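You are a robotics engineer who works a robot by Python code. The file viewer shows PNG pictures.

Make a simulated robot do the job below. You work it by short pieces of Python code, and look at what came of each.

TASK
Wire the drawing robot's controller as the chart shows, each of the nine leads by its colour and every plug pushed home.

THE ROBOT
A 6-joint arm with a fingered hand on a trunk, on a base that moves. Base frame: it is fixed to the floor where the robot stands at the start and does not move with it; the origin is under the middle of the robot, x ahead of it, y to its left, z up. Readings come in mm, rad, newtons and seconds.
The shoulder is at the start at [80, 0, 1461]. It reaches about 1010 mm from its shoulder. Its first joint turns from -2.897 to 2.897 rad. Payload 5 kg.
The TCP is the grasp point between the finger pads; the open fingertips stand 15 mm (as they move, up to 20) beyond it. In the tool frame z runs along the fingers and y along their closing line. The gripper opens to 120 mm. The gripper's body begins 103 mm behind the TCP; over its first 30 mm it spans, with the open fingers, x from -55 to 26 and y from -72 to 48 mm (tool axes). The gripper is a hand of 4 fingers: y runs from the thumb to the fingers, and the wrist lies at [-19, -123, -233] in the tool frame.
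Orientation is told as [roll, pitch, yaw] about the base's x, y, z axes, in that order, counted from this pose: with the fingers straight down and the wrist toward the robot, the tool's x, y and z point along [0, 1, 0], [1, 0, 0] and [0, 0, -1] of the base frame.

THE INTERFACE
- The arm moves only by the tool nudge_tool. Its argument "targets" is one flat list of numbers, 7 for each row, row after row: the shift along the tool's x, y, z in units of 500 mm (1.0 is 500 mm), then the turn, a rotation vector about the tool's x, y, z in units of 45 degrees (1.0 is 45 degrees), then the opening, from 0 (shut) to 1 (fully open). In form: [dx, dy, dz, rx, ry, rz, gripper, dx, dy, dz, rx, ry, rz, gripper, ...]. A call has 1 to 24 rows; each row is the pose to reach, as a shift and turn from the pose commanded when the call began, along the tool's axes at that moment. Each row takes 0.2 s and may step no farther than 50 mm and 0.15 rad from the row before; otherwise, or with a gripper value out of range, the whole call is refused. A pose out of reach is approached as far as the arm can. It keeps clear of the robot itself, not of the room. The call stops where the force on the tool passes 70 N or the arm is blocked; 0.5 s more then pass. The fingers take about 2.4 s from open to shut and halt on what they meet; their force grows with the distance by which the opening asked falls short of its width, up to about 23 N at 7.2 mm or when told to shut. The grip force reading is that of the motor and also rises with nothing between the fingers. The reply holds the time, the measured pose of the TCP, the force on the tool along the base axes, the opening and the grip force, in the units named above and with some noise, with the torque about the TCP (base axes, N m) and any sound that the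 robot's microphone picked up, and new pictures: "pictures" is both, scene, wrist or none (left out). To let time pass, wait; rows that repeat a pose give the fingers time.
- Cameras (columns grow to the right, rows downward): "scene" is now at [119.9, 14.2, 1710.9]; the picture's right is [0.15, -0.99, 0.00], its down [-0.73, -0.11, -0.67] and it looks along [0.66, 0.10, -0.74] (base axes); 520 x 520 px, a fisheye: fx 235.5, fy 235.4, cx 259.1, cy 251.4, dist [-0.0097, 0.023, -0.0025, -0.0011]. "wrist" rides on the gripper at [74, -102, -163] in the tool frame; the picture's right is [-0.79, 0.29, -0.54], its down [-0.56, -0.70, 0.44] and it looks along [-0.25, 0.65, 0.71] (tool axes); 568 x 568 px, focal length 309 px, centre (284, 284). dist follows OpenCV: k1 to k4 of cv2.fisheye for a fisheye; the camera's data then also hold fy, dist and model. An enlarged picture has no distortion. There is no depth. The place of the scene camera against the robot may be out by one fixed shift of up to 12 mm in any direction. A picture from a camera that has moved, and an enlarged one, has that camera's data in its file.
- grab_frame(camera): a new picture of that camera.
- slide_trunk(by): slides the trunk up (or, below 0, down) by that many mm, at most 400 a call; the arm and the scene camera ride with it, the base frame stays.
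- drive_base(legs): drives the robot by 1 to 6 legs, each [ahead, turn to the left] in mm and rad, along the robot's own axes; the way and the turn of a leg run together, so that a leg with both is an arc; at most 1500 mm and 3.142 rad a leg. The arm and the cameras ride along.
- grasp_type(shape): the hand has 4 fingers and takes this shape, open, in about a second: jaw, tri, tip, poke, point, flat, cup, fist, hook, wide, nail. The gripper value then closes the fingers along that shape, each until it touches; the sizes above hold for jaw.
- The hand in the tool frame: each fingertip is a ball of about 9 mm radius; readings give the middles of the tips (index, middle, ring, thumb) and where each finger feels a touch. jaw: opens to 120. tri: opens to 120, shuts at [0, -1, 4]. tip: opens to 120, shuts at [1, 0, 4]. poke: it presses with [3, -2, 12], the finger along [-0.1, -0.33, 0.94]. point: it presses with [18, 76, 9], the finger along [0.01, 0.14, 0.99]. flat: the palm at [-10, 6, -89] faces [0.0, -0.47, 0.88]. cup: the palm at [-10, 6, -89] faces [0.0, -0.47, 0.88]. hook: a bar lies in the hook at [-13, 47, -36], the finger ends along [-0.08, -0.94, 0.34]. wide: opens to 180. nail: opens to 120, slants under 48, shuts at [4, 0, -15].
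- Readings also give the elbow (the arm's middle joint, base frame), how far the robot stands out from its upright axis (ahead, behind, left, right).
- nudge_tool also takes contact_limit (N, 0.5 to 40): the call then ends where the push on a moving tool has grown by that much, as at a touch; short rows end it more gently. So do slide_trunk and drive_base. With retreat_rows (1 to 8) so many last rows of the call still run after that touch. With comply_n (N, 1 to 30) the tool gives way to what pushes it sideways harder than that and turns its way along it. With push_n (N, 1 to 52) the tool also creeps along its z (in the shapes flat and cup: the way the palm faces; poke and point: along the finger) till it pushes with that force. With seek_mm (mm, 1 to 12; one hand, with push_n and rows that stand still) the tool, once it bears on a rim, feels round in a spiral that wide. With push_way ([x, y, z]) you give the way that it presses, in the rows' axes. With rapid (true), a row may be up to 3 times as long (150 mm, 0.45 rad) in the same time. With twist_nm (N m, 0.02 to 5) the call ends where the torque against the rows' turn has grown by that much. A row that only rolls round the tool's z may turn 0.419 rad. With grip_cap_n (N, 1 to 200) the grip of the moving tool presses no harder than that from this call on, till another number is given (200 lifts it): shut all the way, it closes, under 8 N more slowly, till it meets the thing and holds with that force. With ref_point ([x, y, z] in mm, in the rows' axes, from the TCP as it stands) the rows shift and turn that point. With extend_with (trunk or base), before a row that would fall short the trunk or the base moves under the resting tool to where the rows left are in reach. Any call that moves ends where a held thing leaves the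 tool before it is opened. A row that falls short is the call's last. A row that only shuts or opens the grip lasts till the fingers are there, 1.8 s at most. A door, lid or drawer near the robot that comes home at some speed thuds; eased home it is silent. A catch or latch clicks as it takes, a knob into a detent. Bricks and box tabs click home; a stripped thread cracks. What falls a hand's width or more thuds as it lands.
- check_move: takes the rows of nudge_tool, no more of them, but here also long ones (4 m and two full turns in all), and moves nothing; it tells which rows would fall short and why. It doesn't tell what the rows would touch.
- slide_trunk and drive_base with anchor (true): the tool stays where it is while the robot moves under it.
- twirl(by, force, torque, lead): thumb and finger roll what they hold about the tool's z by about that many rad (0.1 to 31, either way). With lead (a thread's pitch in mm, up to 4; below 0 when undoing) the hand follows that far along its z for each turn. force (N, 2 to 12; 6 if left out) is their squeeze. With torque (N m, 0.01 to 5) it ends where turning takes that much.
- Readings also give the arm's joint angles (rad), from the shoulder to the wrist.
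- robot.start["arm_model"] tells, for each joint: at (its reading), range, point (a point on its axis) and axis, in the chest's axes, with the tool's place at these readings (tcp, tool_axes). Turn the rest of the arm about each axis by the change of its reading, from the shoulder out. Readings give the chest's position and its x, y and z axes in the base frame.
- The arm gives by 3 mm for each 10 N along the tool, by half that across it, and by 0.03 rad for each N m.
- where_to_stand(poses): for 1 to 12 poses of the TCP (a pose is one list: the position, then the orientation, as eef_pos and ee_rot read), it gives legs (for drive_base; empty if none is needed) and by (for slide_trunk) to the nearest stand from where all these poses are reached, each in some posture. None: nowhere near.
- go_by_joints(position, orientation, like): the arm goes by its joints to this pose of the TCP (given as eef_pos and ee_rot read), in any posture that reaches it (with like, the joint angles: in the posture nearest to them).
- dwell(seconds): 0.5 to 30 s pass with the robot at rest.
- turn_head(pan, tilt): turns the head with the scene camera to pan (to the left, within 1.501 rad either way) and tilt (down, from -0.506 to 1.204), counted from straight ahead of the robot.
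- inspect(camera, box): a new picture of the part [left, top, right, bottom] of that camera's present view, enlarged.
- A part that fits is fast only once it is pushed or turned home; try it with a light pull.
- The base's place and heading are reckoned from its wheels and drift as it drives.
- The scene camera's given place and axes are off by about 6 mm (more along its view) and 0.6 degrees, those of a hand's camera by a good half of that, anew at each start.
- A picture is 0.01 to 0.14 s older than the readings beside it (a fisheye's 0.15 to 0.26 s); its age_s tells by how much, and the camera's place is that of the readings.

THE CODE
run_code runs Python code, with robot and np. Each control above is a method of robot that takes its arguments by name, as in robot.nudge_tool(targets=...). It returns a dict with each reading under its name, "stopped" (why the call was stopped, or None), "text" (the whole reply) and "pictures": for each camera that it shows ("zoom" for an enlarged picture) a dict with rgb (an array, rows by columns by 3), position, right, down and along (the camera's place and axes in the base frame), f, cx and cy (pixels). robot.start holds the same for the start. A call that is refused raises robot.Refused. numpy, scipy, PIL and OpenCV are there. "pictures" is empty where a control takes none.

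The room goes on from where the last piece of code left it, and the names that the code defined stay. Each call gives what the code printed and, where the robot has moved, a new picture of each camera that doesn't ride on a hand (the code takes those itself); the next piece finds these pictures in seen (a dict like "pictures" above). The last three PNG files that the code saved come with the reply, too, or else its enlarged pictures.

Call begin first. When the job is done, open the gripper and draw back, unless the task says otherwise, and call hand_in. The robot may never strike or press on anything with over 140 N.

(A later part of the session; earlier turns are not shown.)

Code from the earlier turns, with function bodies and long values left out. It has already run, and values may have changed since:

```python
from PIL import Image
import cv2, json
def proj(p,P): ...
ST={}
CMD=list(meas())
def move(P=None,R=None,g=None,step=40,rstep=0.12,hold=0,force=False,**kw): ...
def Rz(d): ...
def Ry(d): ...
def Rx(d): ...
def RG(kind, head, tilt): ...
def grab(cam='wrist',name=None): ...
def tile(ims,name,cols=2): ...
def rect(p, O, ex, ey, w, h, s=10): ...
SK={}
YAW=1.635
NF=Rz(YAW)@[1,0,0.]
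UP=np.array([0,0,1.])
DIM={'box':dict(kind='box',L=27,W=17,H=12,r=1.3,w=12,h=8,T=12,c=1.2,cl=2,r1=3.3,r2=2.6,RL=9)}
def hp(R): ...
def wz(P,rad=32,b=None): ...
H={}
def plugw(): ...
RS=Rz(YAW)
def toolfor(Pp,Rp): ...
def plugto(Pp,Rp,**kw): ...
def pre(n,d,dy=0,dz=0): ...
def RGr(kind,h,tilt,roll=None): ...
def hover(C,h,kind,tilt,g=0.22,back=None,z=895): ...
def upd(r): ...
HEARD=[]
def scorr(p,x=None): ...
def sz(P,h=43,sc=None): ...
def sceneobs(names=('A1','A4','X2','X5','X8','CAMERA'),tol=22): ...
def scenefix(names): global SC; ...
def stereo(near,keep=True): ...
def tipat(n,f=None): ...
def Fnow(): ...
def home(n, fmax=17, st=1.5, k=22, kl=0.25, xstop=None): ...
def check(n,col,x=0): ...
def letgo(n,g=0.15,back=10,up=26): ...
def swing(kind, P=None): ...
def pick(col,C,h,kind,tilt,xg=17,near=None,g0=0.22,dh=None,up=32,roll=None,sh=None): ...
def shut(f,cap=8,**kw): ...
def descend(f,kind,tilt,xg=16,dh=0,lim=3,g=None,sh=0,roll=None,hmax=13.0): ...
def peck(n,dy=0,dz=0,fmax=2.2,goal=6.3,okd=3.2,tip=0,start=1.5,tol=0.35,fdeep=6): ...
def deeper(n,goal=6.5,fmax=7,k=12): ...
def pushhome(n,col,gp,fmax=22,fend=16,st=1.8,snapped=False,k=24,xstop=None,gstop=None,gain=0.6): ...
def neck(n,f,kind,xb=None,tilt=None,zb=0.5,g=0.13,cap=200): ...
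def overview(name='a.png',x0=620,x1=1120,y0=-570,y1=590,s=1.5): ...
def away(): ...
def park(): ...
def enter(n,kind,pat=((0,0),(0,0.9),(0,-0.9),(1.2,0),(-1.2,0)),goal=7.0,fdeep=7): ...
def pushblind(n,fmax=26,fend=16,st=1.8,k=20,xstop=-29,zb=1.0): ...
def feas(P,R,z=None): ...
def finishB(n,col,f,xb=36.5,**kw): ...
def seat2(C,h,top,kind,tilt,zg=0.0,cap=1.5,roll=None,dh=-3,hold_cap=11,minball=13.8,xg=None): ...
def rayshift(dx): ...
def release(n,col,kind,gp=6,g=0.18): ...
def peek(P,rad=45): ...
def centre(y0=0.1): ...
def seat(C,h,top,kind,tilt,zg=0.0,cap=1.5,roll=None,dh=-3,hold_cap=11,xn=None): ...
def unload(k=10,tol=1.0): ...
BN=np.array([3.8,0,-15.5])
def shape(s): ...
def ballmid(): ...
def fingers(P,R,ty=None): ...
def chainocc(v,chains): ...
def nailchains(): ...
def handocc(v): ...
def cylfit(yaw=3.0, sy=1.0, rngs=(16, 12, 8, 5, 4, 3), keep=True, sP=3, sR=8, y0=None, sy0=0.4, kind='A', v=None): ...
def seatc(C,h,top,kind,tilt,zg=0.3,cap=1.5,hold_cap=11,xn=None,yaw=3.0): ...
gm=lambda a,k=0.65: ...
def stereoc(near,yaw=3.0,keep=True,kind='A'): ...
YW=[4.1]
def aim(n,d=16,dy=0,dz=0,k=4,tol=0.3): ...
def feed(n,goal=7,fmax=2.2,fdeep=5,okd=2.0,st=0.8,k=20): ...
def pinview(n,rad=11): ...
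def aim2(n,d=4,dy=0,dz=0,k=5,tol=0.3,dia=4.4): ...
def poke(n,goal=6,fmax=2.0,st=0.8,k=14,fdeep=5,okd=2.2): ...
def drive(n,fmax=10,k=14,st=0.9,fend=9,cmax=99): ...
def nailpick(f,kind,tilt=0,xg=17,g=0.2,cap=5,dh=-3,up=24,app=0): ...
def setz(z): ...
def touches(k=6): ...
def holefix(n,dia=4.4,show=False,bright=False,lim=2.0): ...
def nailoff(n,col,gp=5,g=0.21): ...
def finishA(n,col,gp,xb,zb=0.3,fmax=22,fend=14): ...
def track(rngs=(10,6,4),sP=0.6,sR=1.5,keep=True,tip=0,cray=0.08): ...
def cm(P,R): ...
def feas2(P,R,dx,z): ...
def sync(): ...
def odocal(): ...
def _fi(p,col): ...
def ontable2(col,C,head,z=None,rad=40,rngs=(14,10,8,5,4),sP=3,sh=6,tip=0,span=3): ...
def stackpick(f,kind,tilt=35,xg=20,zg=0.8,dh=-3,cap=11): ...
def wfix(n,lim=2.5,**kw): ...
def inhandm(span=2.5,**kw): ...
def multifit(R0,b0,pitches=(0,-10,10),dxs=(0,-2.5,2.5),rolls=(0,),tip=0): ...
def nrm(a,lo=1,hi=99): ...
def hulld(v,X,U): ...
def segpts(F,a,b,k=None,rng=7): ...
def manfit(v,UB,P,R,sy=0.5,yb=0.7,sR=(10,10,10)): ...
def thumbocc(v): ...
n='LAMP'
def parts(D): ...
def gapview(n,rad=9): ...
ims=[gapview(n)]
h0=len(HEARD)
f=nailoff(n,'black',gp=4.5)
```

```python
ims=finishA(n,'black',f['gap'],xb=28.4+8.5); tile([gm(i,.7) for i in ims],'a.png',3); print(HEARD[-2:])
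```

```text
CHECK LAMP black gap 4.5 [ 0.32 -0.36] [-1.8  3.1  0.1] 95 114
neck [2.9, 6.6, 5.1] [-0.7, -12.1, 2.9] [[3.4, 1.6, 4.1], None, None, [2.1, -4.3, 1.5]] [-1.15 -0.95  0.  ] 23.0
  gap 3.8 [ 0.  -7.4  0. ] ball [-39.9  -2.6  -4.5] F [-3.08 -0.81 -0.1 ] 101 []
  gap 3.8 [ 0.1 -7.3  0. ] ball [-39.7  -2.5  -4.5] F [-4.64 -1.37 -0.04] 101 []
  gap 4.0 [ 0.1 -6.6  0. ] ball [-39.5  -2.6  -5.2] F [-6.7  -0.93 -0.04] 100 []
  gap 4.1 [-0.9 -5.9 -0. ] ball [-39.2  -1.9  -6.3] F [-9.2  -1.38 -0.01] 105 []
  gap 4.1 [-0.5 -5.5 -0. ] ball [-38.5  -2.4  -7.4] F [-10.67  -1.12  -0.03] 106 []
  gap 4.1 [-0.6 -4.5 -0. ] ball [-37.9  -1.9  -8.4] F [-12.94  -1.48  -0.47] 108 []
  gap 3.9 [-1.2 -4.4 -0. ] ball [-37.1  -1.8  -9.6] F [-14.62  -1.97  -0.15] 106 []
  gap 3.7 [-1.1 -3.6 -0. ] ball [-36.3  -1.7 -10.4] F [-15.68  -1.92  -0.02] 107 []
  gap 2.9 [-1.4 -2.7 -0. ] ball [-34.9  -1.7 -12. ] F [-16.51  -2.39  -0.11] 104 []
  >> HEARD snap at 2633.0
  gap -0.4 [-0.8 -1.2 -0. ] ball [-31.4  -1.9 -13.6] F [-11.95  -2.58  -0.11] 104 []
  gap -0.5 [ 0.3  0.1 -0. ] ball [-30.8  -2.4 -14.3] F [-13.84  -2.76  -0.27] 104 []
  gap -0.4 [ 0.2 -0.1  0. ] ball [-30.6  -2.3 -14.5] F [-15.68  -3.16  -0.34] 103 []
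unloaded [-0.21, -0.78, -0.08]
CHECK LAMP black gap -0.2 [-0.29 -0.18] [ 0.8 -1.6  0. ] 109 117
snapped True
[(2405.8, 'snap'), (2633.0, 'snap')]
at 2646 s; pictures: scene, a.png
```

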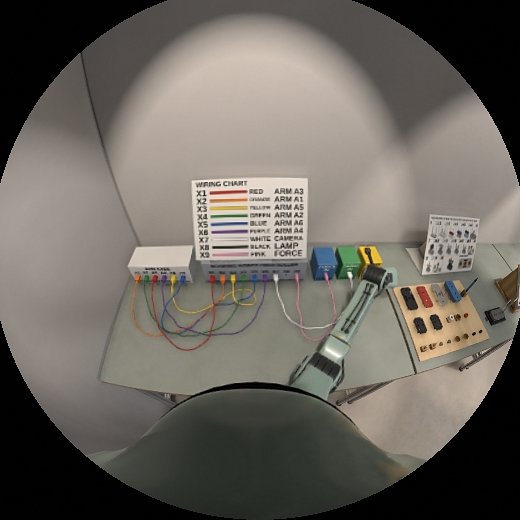

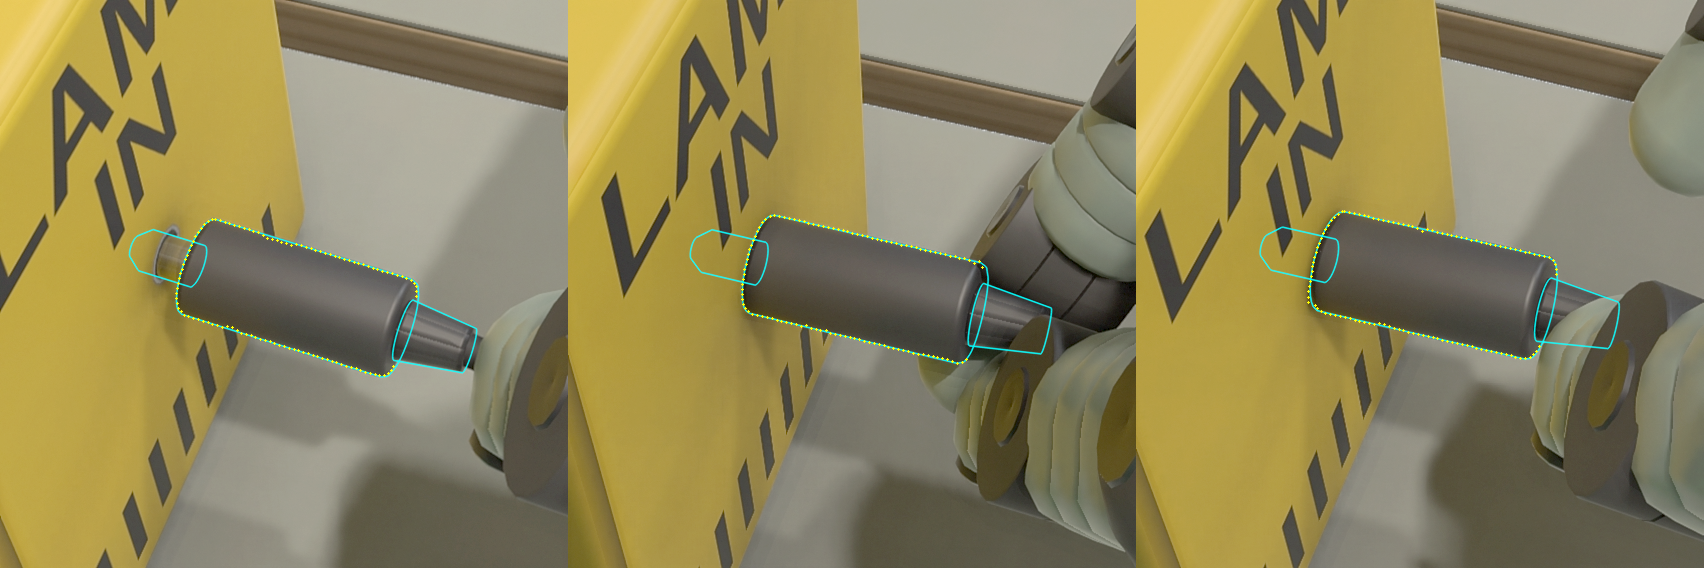

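```python
move(CMD[0]+[-25,0,30],step=12); move([930,-450,1000],RG('A',60,15),hold=1); sync()
r=upd(robot.drive_base(legs=[[-130,0]])); print(r['stopped'],r['robot x, y, heading'],r['chest position']); sync()
move([780,-640,990],RG('A',60,20),hold=2); sync(); overview(x0=560);
```

```text
None [246.4, -0.6, 0.003] [244.5, -1.2, 1371.4]
at 2654 s; pictures: scene, a.png
```

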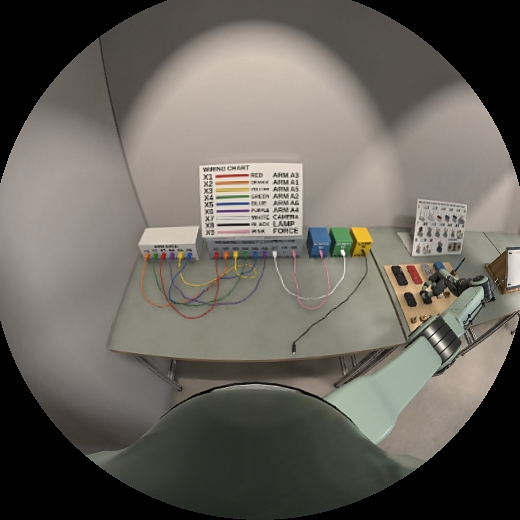

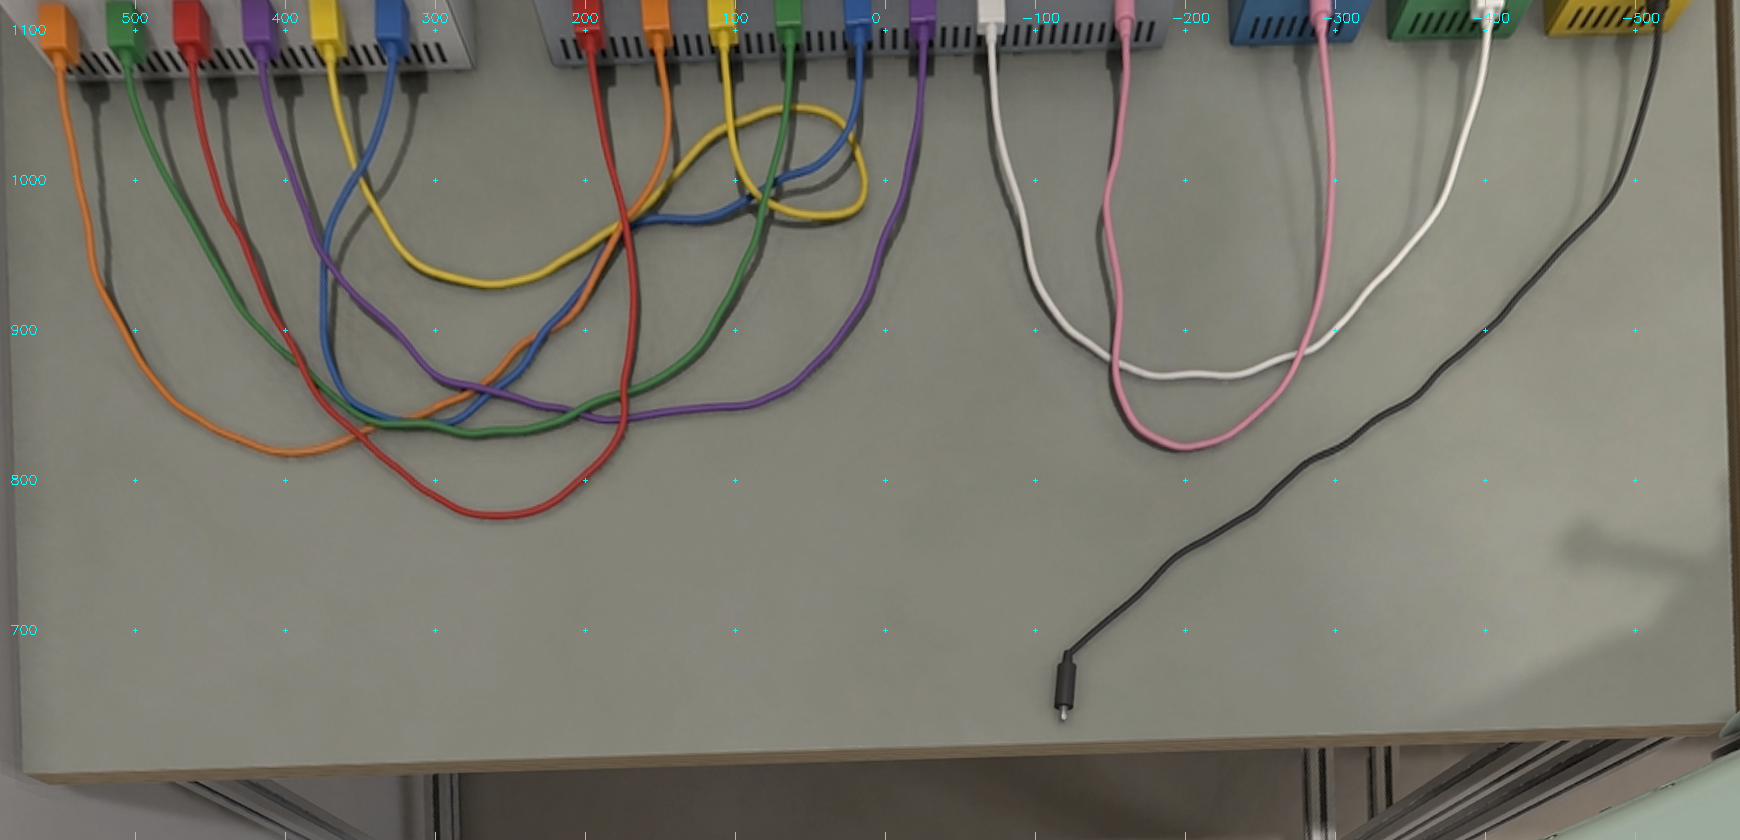

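```python
move([900,-330,980],RG('A',85,12)); odocal(); move([850,-100,975],RG('A',90,5),hold=1); shape('nail'); move(g=0.19,hold=10); sync()
z=ST['chest position'][2]
for h,t in((172,20),(172,14)):
    R=RGr('A',h,t,0); print([feas2([668,-120,848],R,0,zz) for zz in (z,1450)],cm([668,-120,848],R)[:150]); print(feas2([700,-122,885],R,0,z))
n='X8'; R=RGr('A',YAW-2,16,0); print(feas2(SK[n]-NF*20-R@BN,R,0,z))
```

```text
fix [ 0.55 -1.65  0.99] [-0.06 -0.08 -0.08] 5 [] res 0.07 0.14
fix [ 0.44 -1.37 -0.26] [ 0.11 -0.01 -0.34] 13 [] res 0.03 0.11
fix [ 0.25 -1.56  0.53] [ 0.24 -0.03 -0.48] 3 [] res 0.03 0.03
[array([ 1.19, -0.12,  0.21]), np.float64(0.11317388423976536)]
[(1.58, -0.33, 13), (1.38, -0.15, 13)] would fall short: row 1 (row 1: joint 5 at its end (1 is at the shoulder); short by 110.0 mm and 0.698 rad; the last pose is in reach with the trunk m
(1.55, -0.36, 50)
[(1.67, -0.29, 13), (1.48, -0.11, 13)] would fall short: row 1 (row 1: joint 5 at its end (1 is at the shoulder); short by 98.0 mm and 0.628 rad; the last pose is in reach with the trunk mo
(1.65, -0.32, 50)
(0.86, 0.58, 11)
at 2671 s; pictures: scene, 6870_zoom.png, 6871_zoom.png, 6872_zoom.png
```

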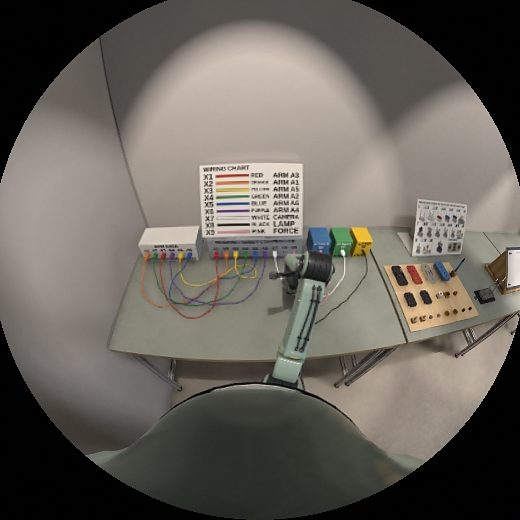

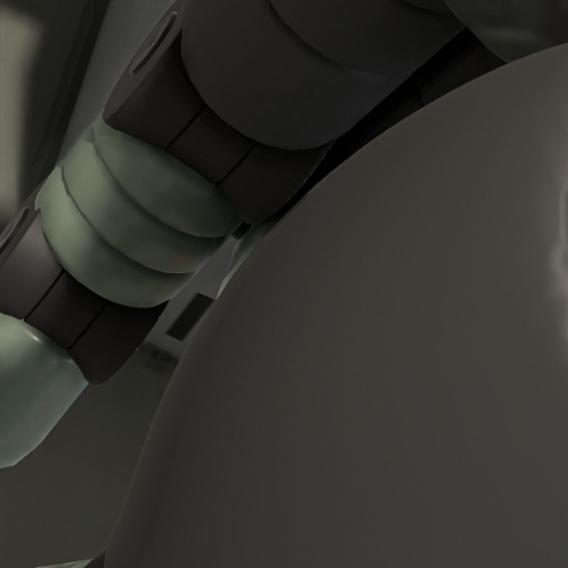

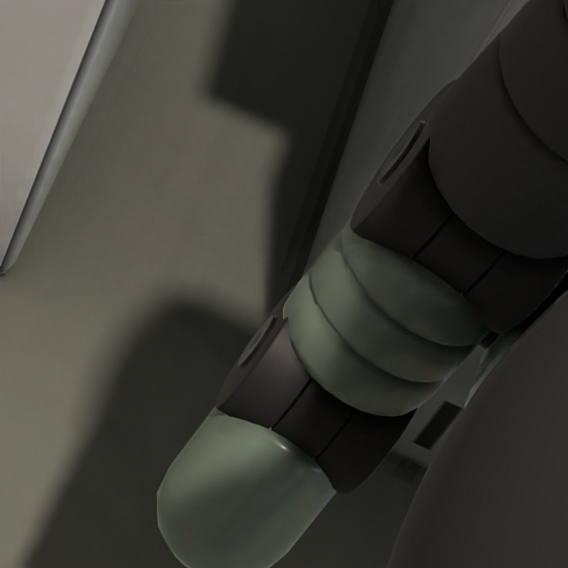

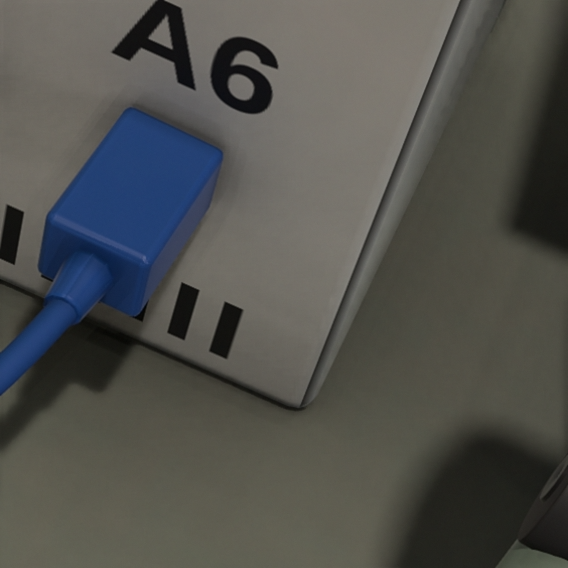

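```python
print(ST['trunk travel left (down, up)'])
for dx in (0,-80):
  for zz in (1450,1520,1580,1620):
    print(dx,zz,[feas2([668,-120,848],RGr('A',172,t,0),dx,zz) for t in (20,14,0,-15)],feas2([700,-122,885],RGr('A',172,16,0),dx,zz))
```

```text
[-650.0, 190.0]
0 1450 [(1.38, -0.15, 13), (1.48, -0.11, 13), (1.68, -0.01, 12), (1.82, 0.13, 11)] (1.44, -0.17, 50)
0 1520 [(1.13, 0.04, 13), (1.25, 0.07, 13), (1.47, 0.16, 12), (1.61, 0.29, 11)] (1.23, 0.0, 50)
0 1580 [(0.83, 0.24, 13), (0.99, 0.25, 13), (1.25, 0.31, 12), (1.4, 0.43, 11)] (0.99, 0.18, 50)
0 1620 [(0.46, 0.43, 13), (0.74, 0.4, 13), (1.06, 0.43, 12), (1.24, 0.53, 11)] (0.76, 0.32, 50)
-80 1450 [(1.07, -0.01, 13), (1.2, 0.0, 13), (1.45, 0.09, 12), (1.63, 0.22, 11)] (1.13, -0.04, 50)
-80 1520 [(0.73, 0.21, 13), (0.93, 0.2, 13), (1.23, 0.26, 12), (1.42, 0.38, 11)] (0.86, 0.16, 50)
-80 1580 [None, (0.49, 0.46, 13), (0.97, 0.43, 12), (1.19, 0.53, 11)] (0.38, 0.35, 50)
-80 1620 [None, None, (0.71, 0.58, 12), (1.0, 0.64, 11)] None
at 2671 s; pictures: none, as the robot has not moved
```

```python
r=upd(robot.slide_trunk(by=180)); sync(); print(r['chest position'],CMD[0])
move([760,-120,930],RG('A',110,10)); move([720,-122,895],RGr('A',150,12,0),g=0.19)
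r=hover((663,-120),172,'A',14,g=0.19,z=875,back=34); print(r['stopped'],r['joint angles'])
f1=ontable2('black',(662,-120),175,tip=5,sh=10); tile([gm(f1['im'],.7),gm(grab('wrist')['rgb'])],'a.png')
```

```text
[247.4, -2.7, 1551.1] [ 850.75 -100.73 1157.07]
None [0.538, 0.325, 0.0, 1.122, 0.525, -1.888, -1.838]
black centre [ 662.96 -121.13  855.91] hpr [175.7   0.4  -0. ] fit 88 131 0.55
at 2678 s; pictures: scene, a.png
```

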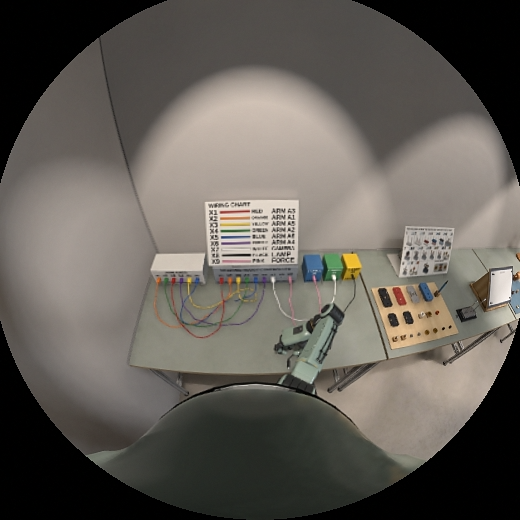

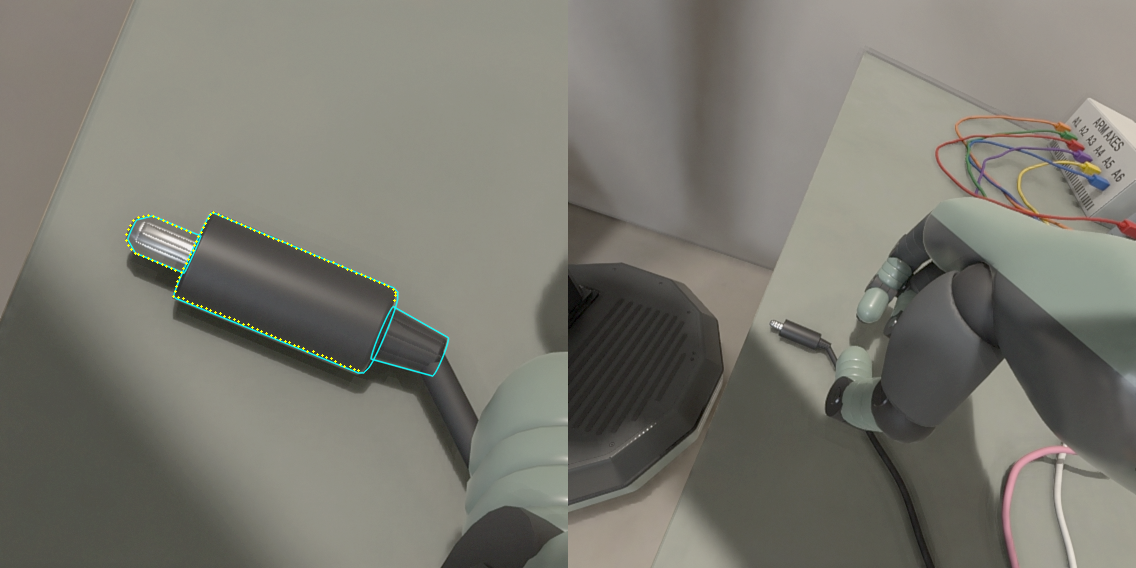

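```python
YW[0]=None; ims=nailpick(f1,'A',18,xg=19.5,g=0.19,dh=-2); print(ST['joint angles'])
r=move(hold=10,grip_cap_n=11,force=True); m=touches(); f=cylfit(2.0,sy=5,y0=(m[1]+m[4])/2,sy0=.05); tile(ims+[gm(f['im'],.7)],'a.png',2)
```

```text
STOPPED: stopped in row 8: the force on the tool changed by as much a
ball height 11.1 [None, None, None, [-2.3, -16.2, -6.7]] [0.0, -0.5, 1.3]
shut 7.0 4.9 [4.7, 10.5, -14.5] [3.5, -14.6, -17.3] [[3.8, 5.0, -12.6], None, None, [2.3, -7.7, -11.5]] [0.3, 0.1, 3.0] 11.1
lifted 6.0 5.2 [4.7, 10.5, -14.5] [3.2, -15.0, -15.6] [[3.9, 4.9, -13.5], None, None, [2.9, -7.4, -13.4]]
[0.548, 0.291, 0.0, 1.129, 0.496, -1.936, -1.847]
touch [  3.9   4.8 -13.4] [  3.9  -7.  -13.6] tips [  4.4  10.2 -14.9] [  3.1 -14.1 -17.1] gf 10.9 6
cyl: hpr [177.9   2.   -0. ] ball [-18.8   1.    4.9] tool yaw 4.3 tilt 15.9 fit 83 92 0.34
at 2692 s; pictures: scene, a.png
```

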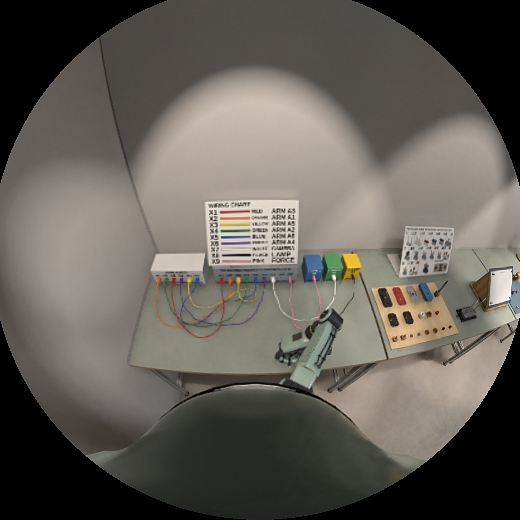

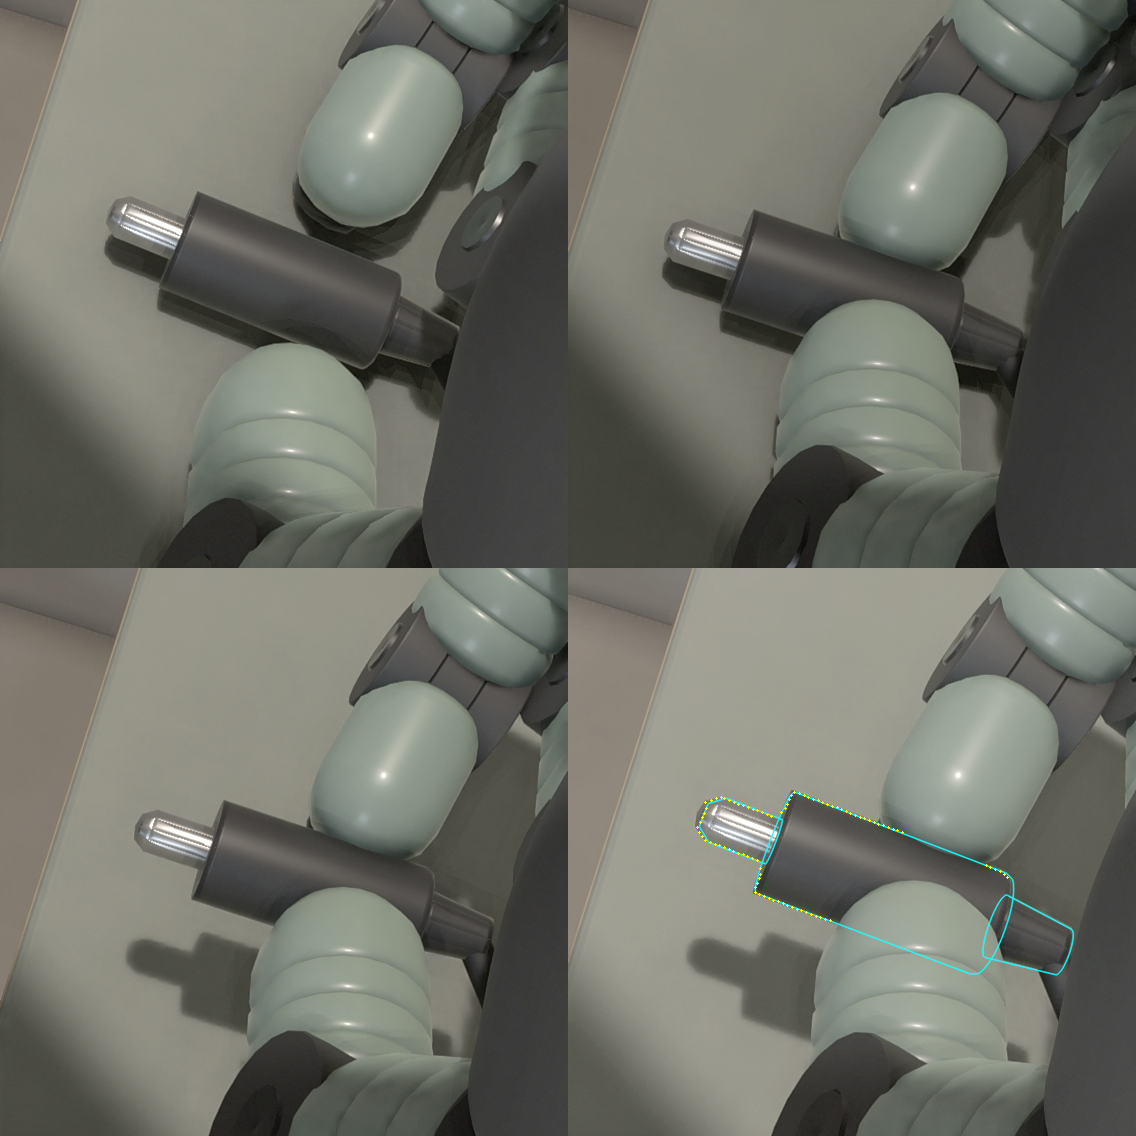

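```python
plugto([700,-125,900],Rz(155),step=12,rstep=0.07,force=True)
plugto([800,-110,940],Rz(100),step=15,rstep=0.08,hold=1); sync()
r=upd(robot.slide_trunk(by=-190,anchor=True)); sync(); print(r['chest position'],r['stopped'])
plugto([920,-80,955],Rz(45),step=15,rstep=0.08)
plugto([1015,-108,945],Rz(2),step=15,rstep=0.08,hold=2); sync(); n='X8'
m=touches(); f=cylfit(2.5,sy=5,y0=(m[1]+m[4])/2,sy0=.05); overview(); tile([gm(f['im'],.7),gm(grab('wrist')['rgb'])],'b.png',2)
print([feas2(*toolfor(pre(n,d),RS),0,ST['chest position'][2]) for d in (30,10,0,-5)])
```

```text
[246.2, -1.6, 1361.0] None
touch [  4.1   4.1 -13.1] [  3.9  -6.8 -13. ] tips [  4.4  10.2 -14.9] [  2.8 -14.7 -16.8] gf 10.8 6
cyl: hpr [ -4.9 -12.2  -0.8] ball [-19.7   0.9   4.5] tool yaw -2.6 tilt 28.3 fit 85 101 0.5
[(1.35, 0.64, 49), (1.25, 0.67, 29), (1.2, 0.69, 19), (1.18, 0.7, 14)]
at 2709 s; pictures: scene, a.png, b.png
```

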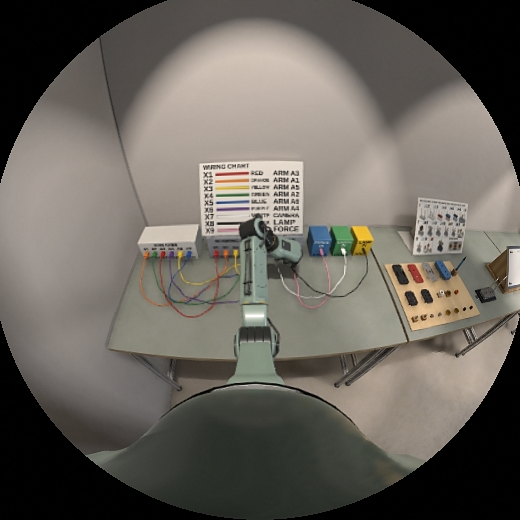

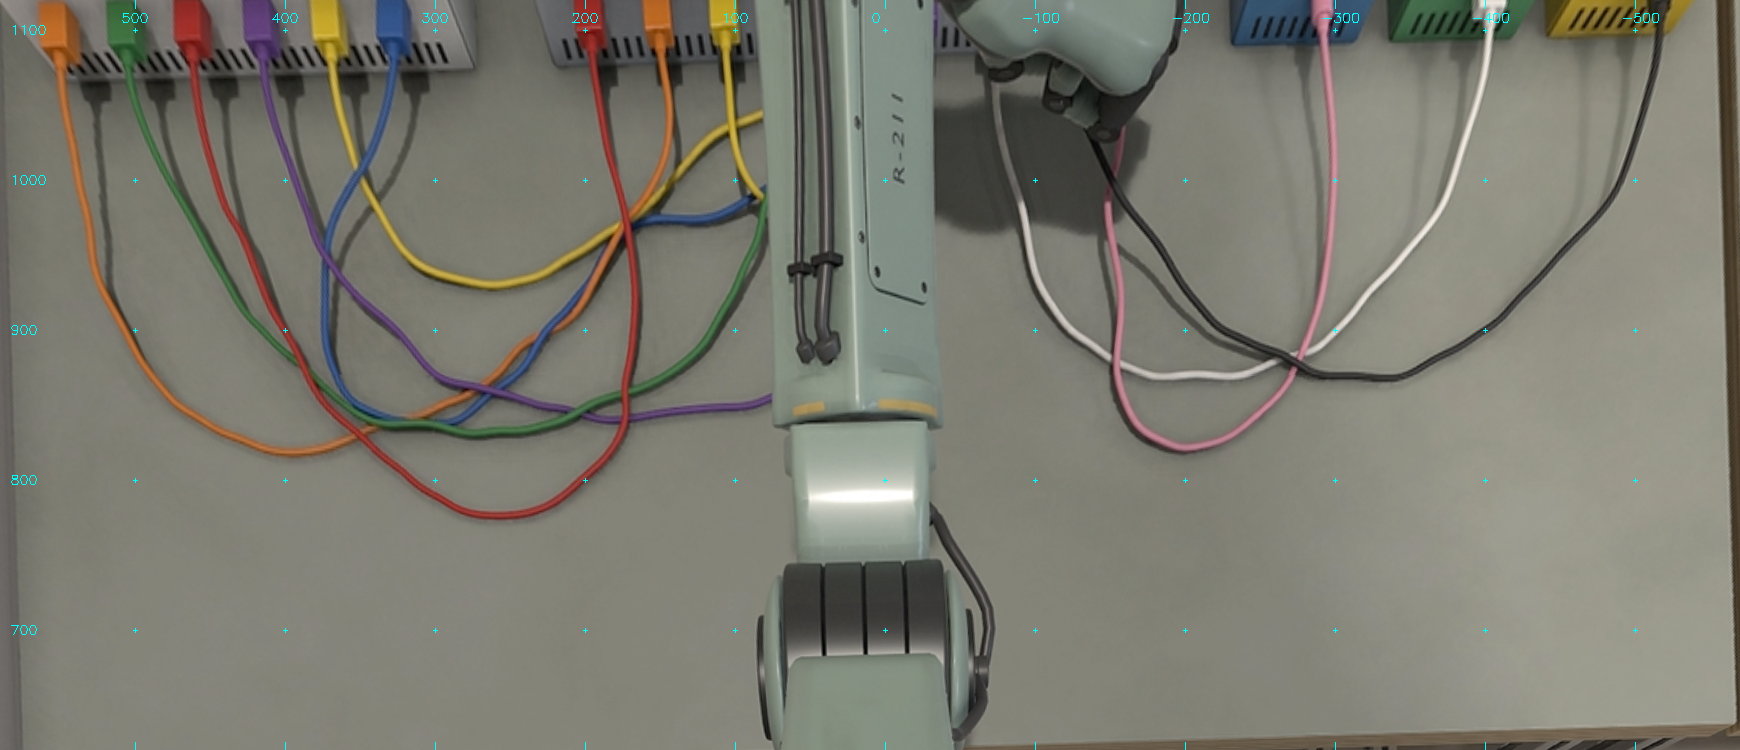

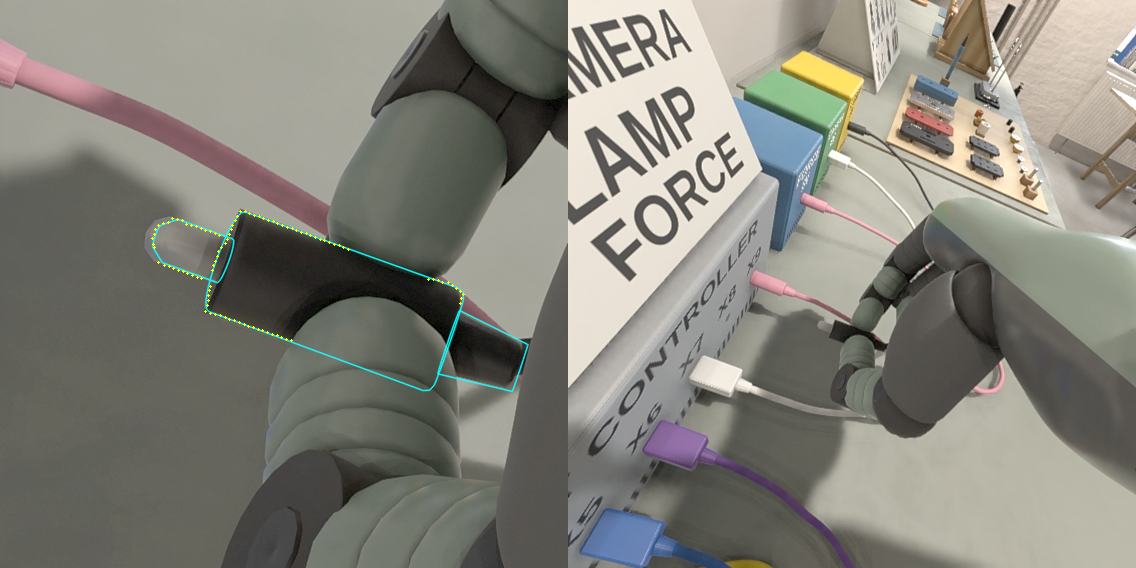

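```python
y0=(m[1]+m[4])/2; f=cylfit(3.5,sy=.3,y0=y0,sy0=.05,rngs=(16,12,8,5,4,3))
plugto(pre(n,30,0,14),RS,step=8,rstep=0.05); plugto(pre(n,26),RS,step=5,hold=3,contact_limit=3); sync(); wfix(n); m=touches(); y0=(m[1]+m[4])/2
f=cylfit(3.5,sy=.3,y0=y0,sy0=.05,rngs=(12,8,5,4,3)); P,R=plugw()
vs=[wz(P,12) for i in range(5)]; v=dict(vs[0]); v['rgb']=np.mean([np.asarray(a['rgb']).astype(np.float32) for a in vs],0).astype(np.uint8)
ray_=P-v['position']; ray_/=np.linalg.norm(ray_); e1=np.cross(R[:,0],ray_); e1/=np.linalg.norm(e1); e2=np.cross(ray_,e1); print('theta',np.degrees(np.arcsin(-ray_@R[:,0])))
im=rect(v,P,-e2,e1,20,20,28); o=holefix(n,6.4,show=True)
tile([gm(f['im'],.6),gm(np.clip(im.astype(float)*2,0,255).astype(np.uint8),0.6),o],'a.png',3)
```

```text
cyl: hpr [ 1.1 -3.5  0.8] ball [-19.1   1.    4.5] tool yaw 3.3 tilt 19.5 fit 73 96 0.37
fix [ 0.37  0.37 -0.41] [ 1.34 -0.6  -1.6 ] 15 ['X8'] res 0.04 0.43
touch [  3.8   4.8 -13.1] [  4.5  -6.8 -14.1] tips [  4.4  10.2 -14.9] [  4.5 -14.4 -16.9] gf 10.8 6
cyl: hpr [ 1.7  2.5 -0. ] ball [-18.6   1.1   5.2] tool yaw 3.6 tilt 16.8 fit 71 84 0.37
theta 3.492786963417946
  hole 0.0 0.1 score 0.99 graze 0.147
at 2715 s; pictures: scene, a.png
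```

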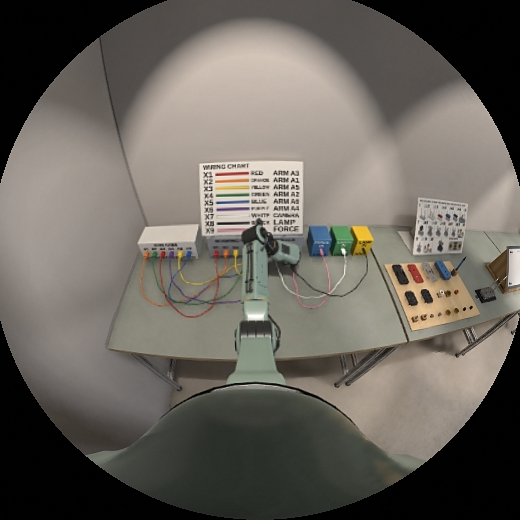

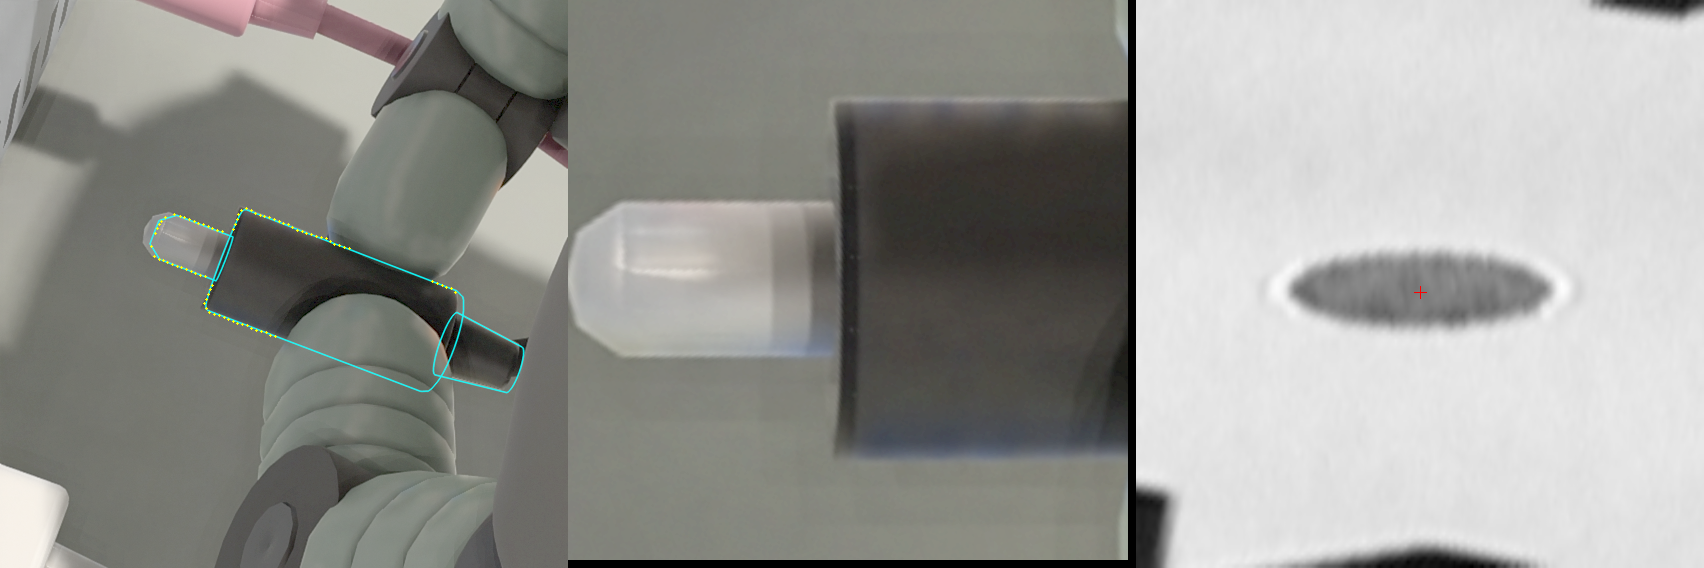

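```python
DIM['black']['T']=9.3
f=cylfit(3.3,sy=.3,y0=y0,sy0=.05,rngs=(12,8,5,4,3)); z=(H['R'].T@(ballmid()-H['P']))[2]; setz(z-0.7); YW[0]=float(np.degrees(np.arcsin(-H['R'][1,0])))
RS6=RS@Rx(6)
plugto(pre(n,14),RS6,step=4,rstep=0.04,hold=3,contact_limit=2); sync(); wfix(n); holefix(n,6.4); f=track(tip=8,cray=0.03); print(tipat(n),hp(RS.T@plugw()[1]),Fnow(),ST.get('touch'))
plugto(pre(n,2),RS6,step=2,hold=3,force=True); f=track(tip=8,cray=0.03); print(tipat(n),Fnow(),ST.get('touch')); a=gapview(n)
plugto(pre(n,2),RS6,step=3,hold=2,force=True)
d=poke(n,goal=4.0,fdeep=3.5,fmax=2.4,okd=2.0); print(d,ST.get('touch')); tile([gm(f['im'],.6),a,gapview(n),gm(grab('wrist')['rgb'])],'a.png',2)
```

```text
cyl: hpr [1.4 1.9 0. ] ball [-18.8   1.1   5.2] tool yaw 3.3 tilt 17.3 fit 70 89 0.45
moved by -0.8 [-18.8    0.62   4.46]
NO FIX
  hole -0.6 -0.05 score 0.97 graze 0.068
[-14.55   1.19  -0.66] [ 1.3 -2.9  6.1] [-0.05  0.27 -0.24] [[3.9, 3.8, -13.4], None, None, [3.3, -7.2, -12.7]]
[-1.4   0.14 -0.36] [-1.91  2.15  1.67] [[3.8, 3.7, -10.3], None, None, [5.1, -8.0, -12.7]]
   cmd -0.0 F [-5.1   3.13  2.59]
-3.0617165221026217 [[3.8, 3.1, -11.2], None, None, [3.9, -8.1, -12.8]]
at 2722 s; pictures: scene, a.png
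```

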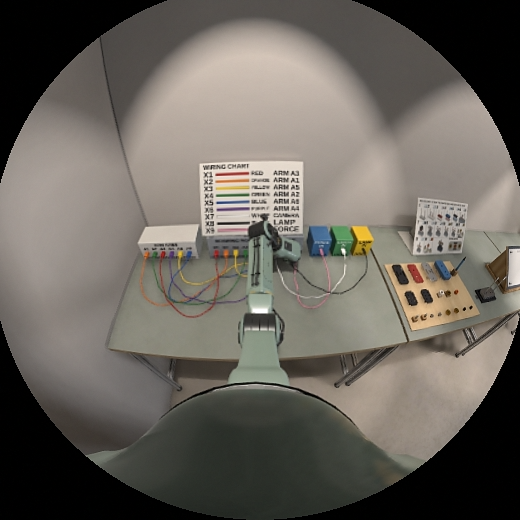

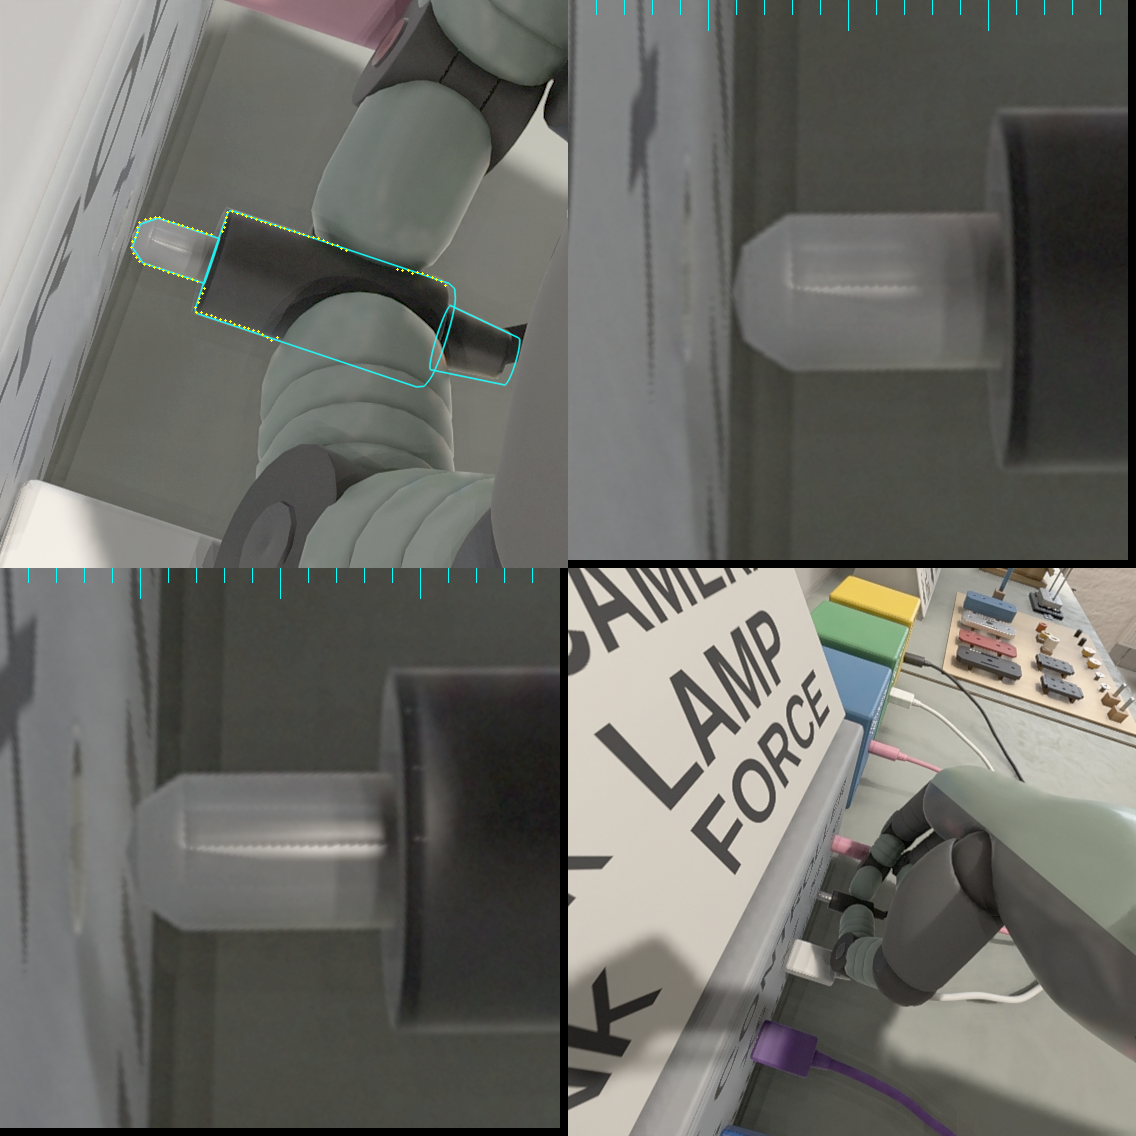

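```python
move(CMD[0]-NF*14,step=3,hold=3,force=True); print(Fnow(),ST['fingertips'])
sync(); P,R=plugw(); v=wz(P-R[:,0]*19,55); vT=dict(v); CT=[CMD[0].copy(),CMD[1].copy()]
im=gm(v['rgb'],.6).copy(); im=cv2.resize(im,(1136,1136),interpolation=cv2.INTER_CUBIC)
for k in range(0,568,50):
    cv2.line(im,(k*2,0),(k*2,12),(0,255,255),1); cv2.putText(im,str(k),(k*2+2,24),0,.45,(0,255,255),1); cv2.line(im,(0,k*2),(12,k*2),(0,255,255),1); cv2.putText(im,str(k),(14,k*2+4),0,.45,(0,255,255),1)
for ch in nailchains():
    for c,r_ in ch[:3]:
        Q=CMD[0]+CMD[1]@np.array(c,float); u=proj(v,Q); cv2.circle(im,(int(u[0]*2),int(u[1]*2)),int(2*r_*v['f']/((Q-v['position'])@v['along'])),(255,255,0),1)
Image.fromarray(im).save('a.png'); print(H['R'].T@(ballmid()-H['P']),hp(RS.T@plugw()[1]),CMD[1][:,2])
```

```text
[ 0.28 -0.02  0.29] [[4.5, 10.4, -14.5], [-10.8, -3.0, -68.6], [-33.3, -4.1, -78.4], [2.8, -15.1, -16.9]]
[-19.25  -0.57   3.93] [0.1 0.1 5.9] [ 0.37  0.09 -0.93]
at 2724 s; pictures: scene, a.png
```

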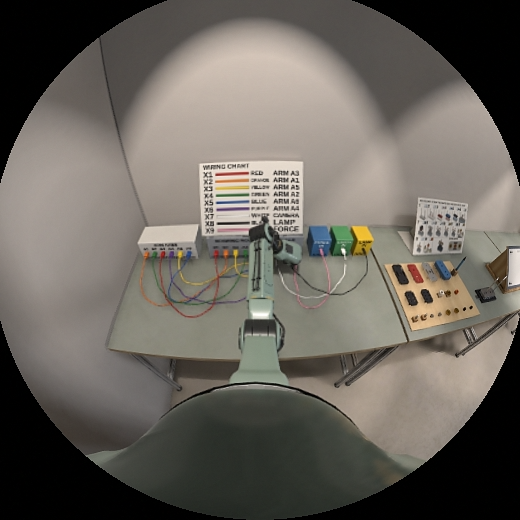

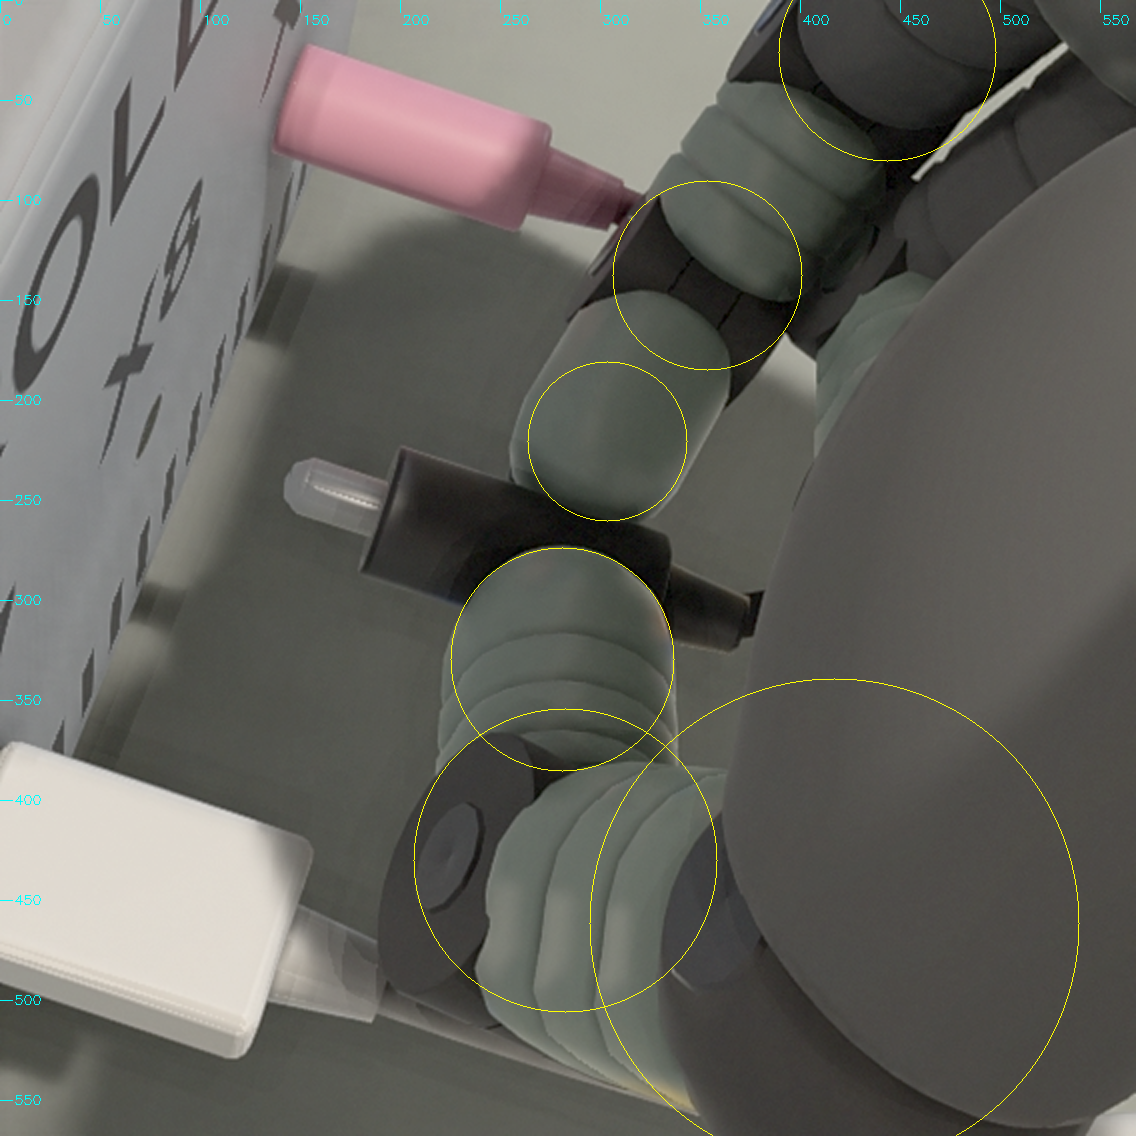

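```python
plugto(pre(n,22),RS,step=3,rstep=0.04,hold=3); sync(); wfix(n); m=touches(); y0=(m[1]+m[4])/2
f=cylfit(3.5,sy=.3,y0=y0,sy0=.05,rngs=(12,8,5,4,3)); z=(H['R'].T@(ballmid()-H['P']))[2]; setz(z-0.7); YW[0]=float(np.degrees(np.arcsin(-H['R'][1,0])))
plugto(pre(n,14),RS,step=4,rstep=0.04,hold=3,contact_limit=2); sync(); wfix(n); holefix(n,6.4); print(tipat(n),hp(RS.T@plugw()[1]),Fnow(),CMD[1][:,2]); a=gapview(n)
for d in (10,7,5,3.5,2):
    plugto(pre(n,d),RS,step=2,hold=4,force=True); F=Fnow(); print(d,F)
    if np.linalg.norm(F)>1.3: break
tile([gm(f['im'],.6),a,gapview(n),gm(wz(plugw()[0]-NF*15,55)['rgb'],.6)],'a.png',2)
```

```text
Traceback (most recent call last):
  File "code7", line 72, in move
    c=chk(ps)
  File "code7", line 54, in chk
    mm=min(mm,margin(q)); cl=min(cl,clear(q,ch))
                                    ~~~~~^^^^^^
  File "code58", line 9, in clear
    n,X,r=fingers(p,R); sp=np.r_[np.array(sp),np.c_[X,r-1]]; nm+=n; X=sp[:,:3]; Q=(X-SK['X1'])@RS; s=Q[:,0]
          ~~~~~~~^^^^^
  File "code157", line 12, in fingers
    return [l[0] for l in L],np.array([P+R@l[1] for l in L]),np.array([l[2] for l in L])
                                         ~^~~~~
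ValueError: setting an array element with a sequence. The requested array has an inhomogeneous shape after 2 dimensions. The detected shape was (2, 3) + inhomogeneous part.
at 2724 s; pictures: none, as the robot has not moved
```

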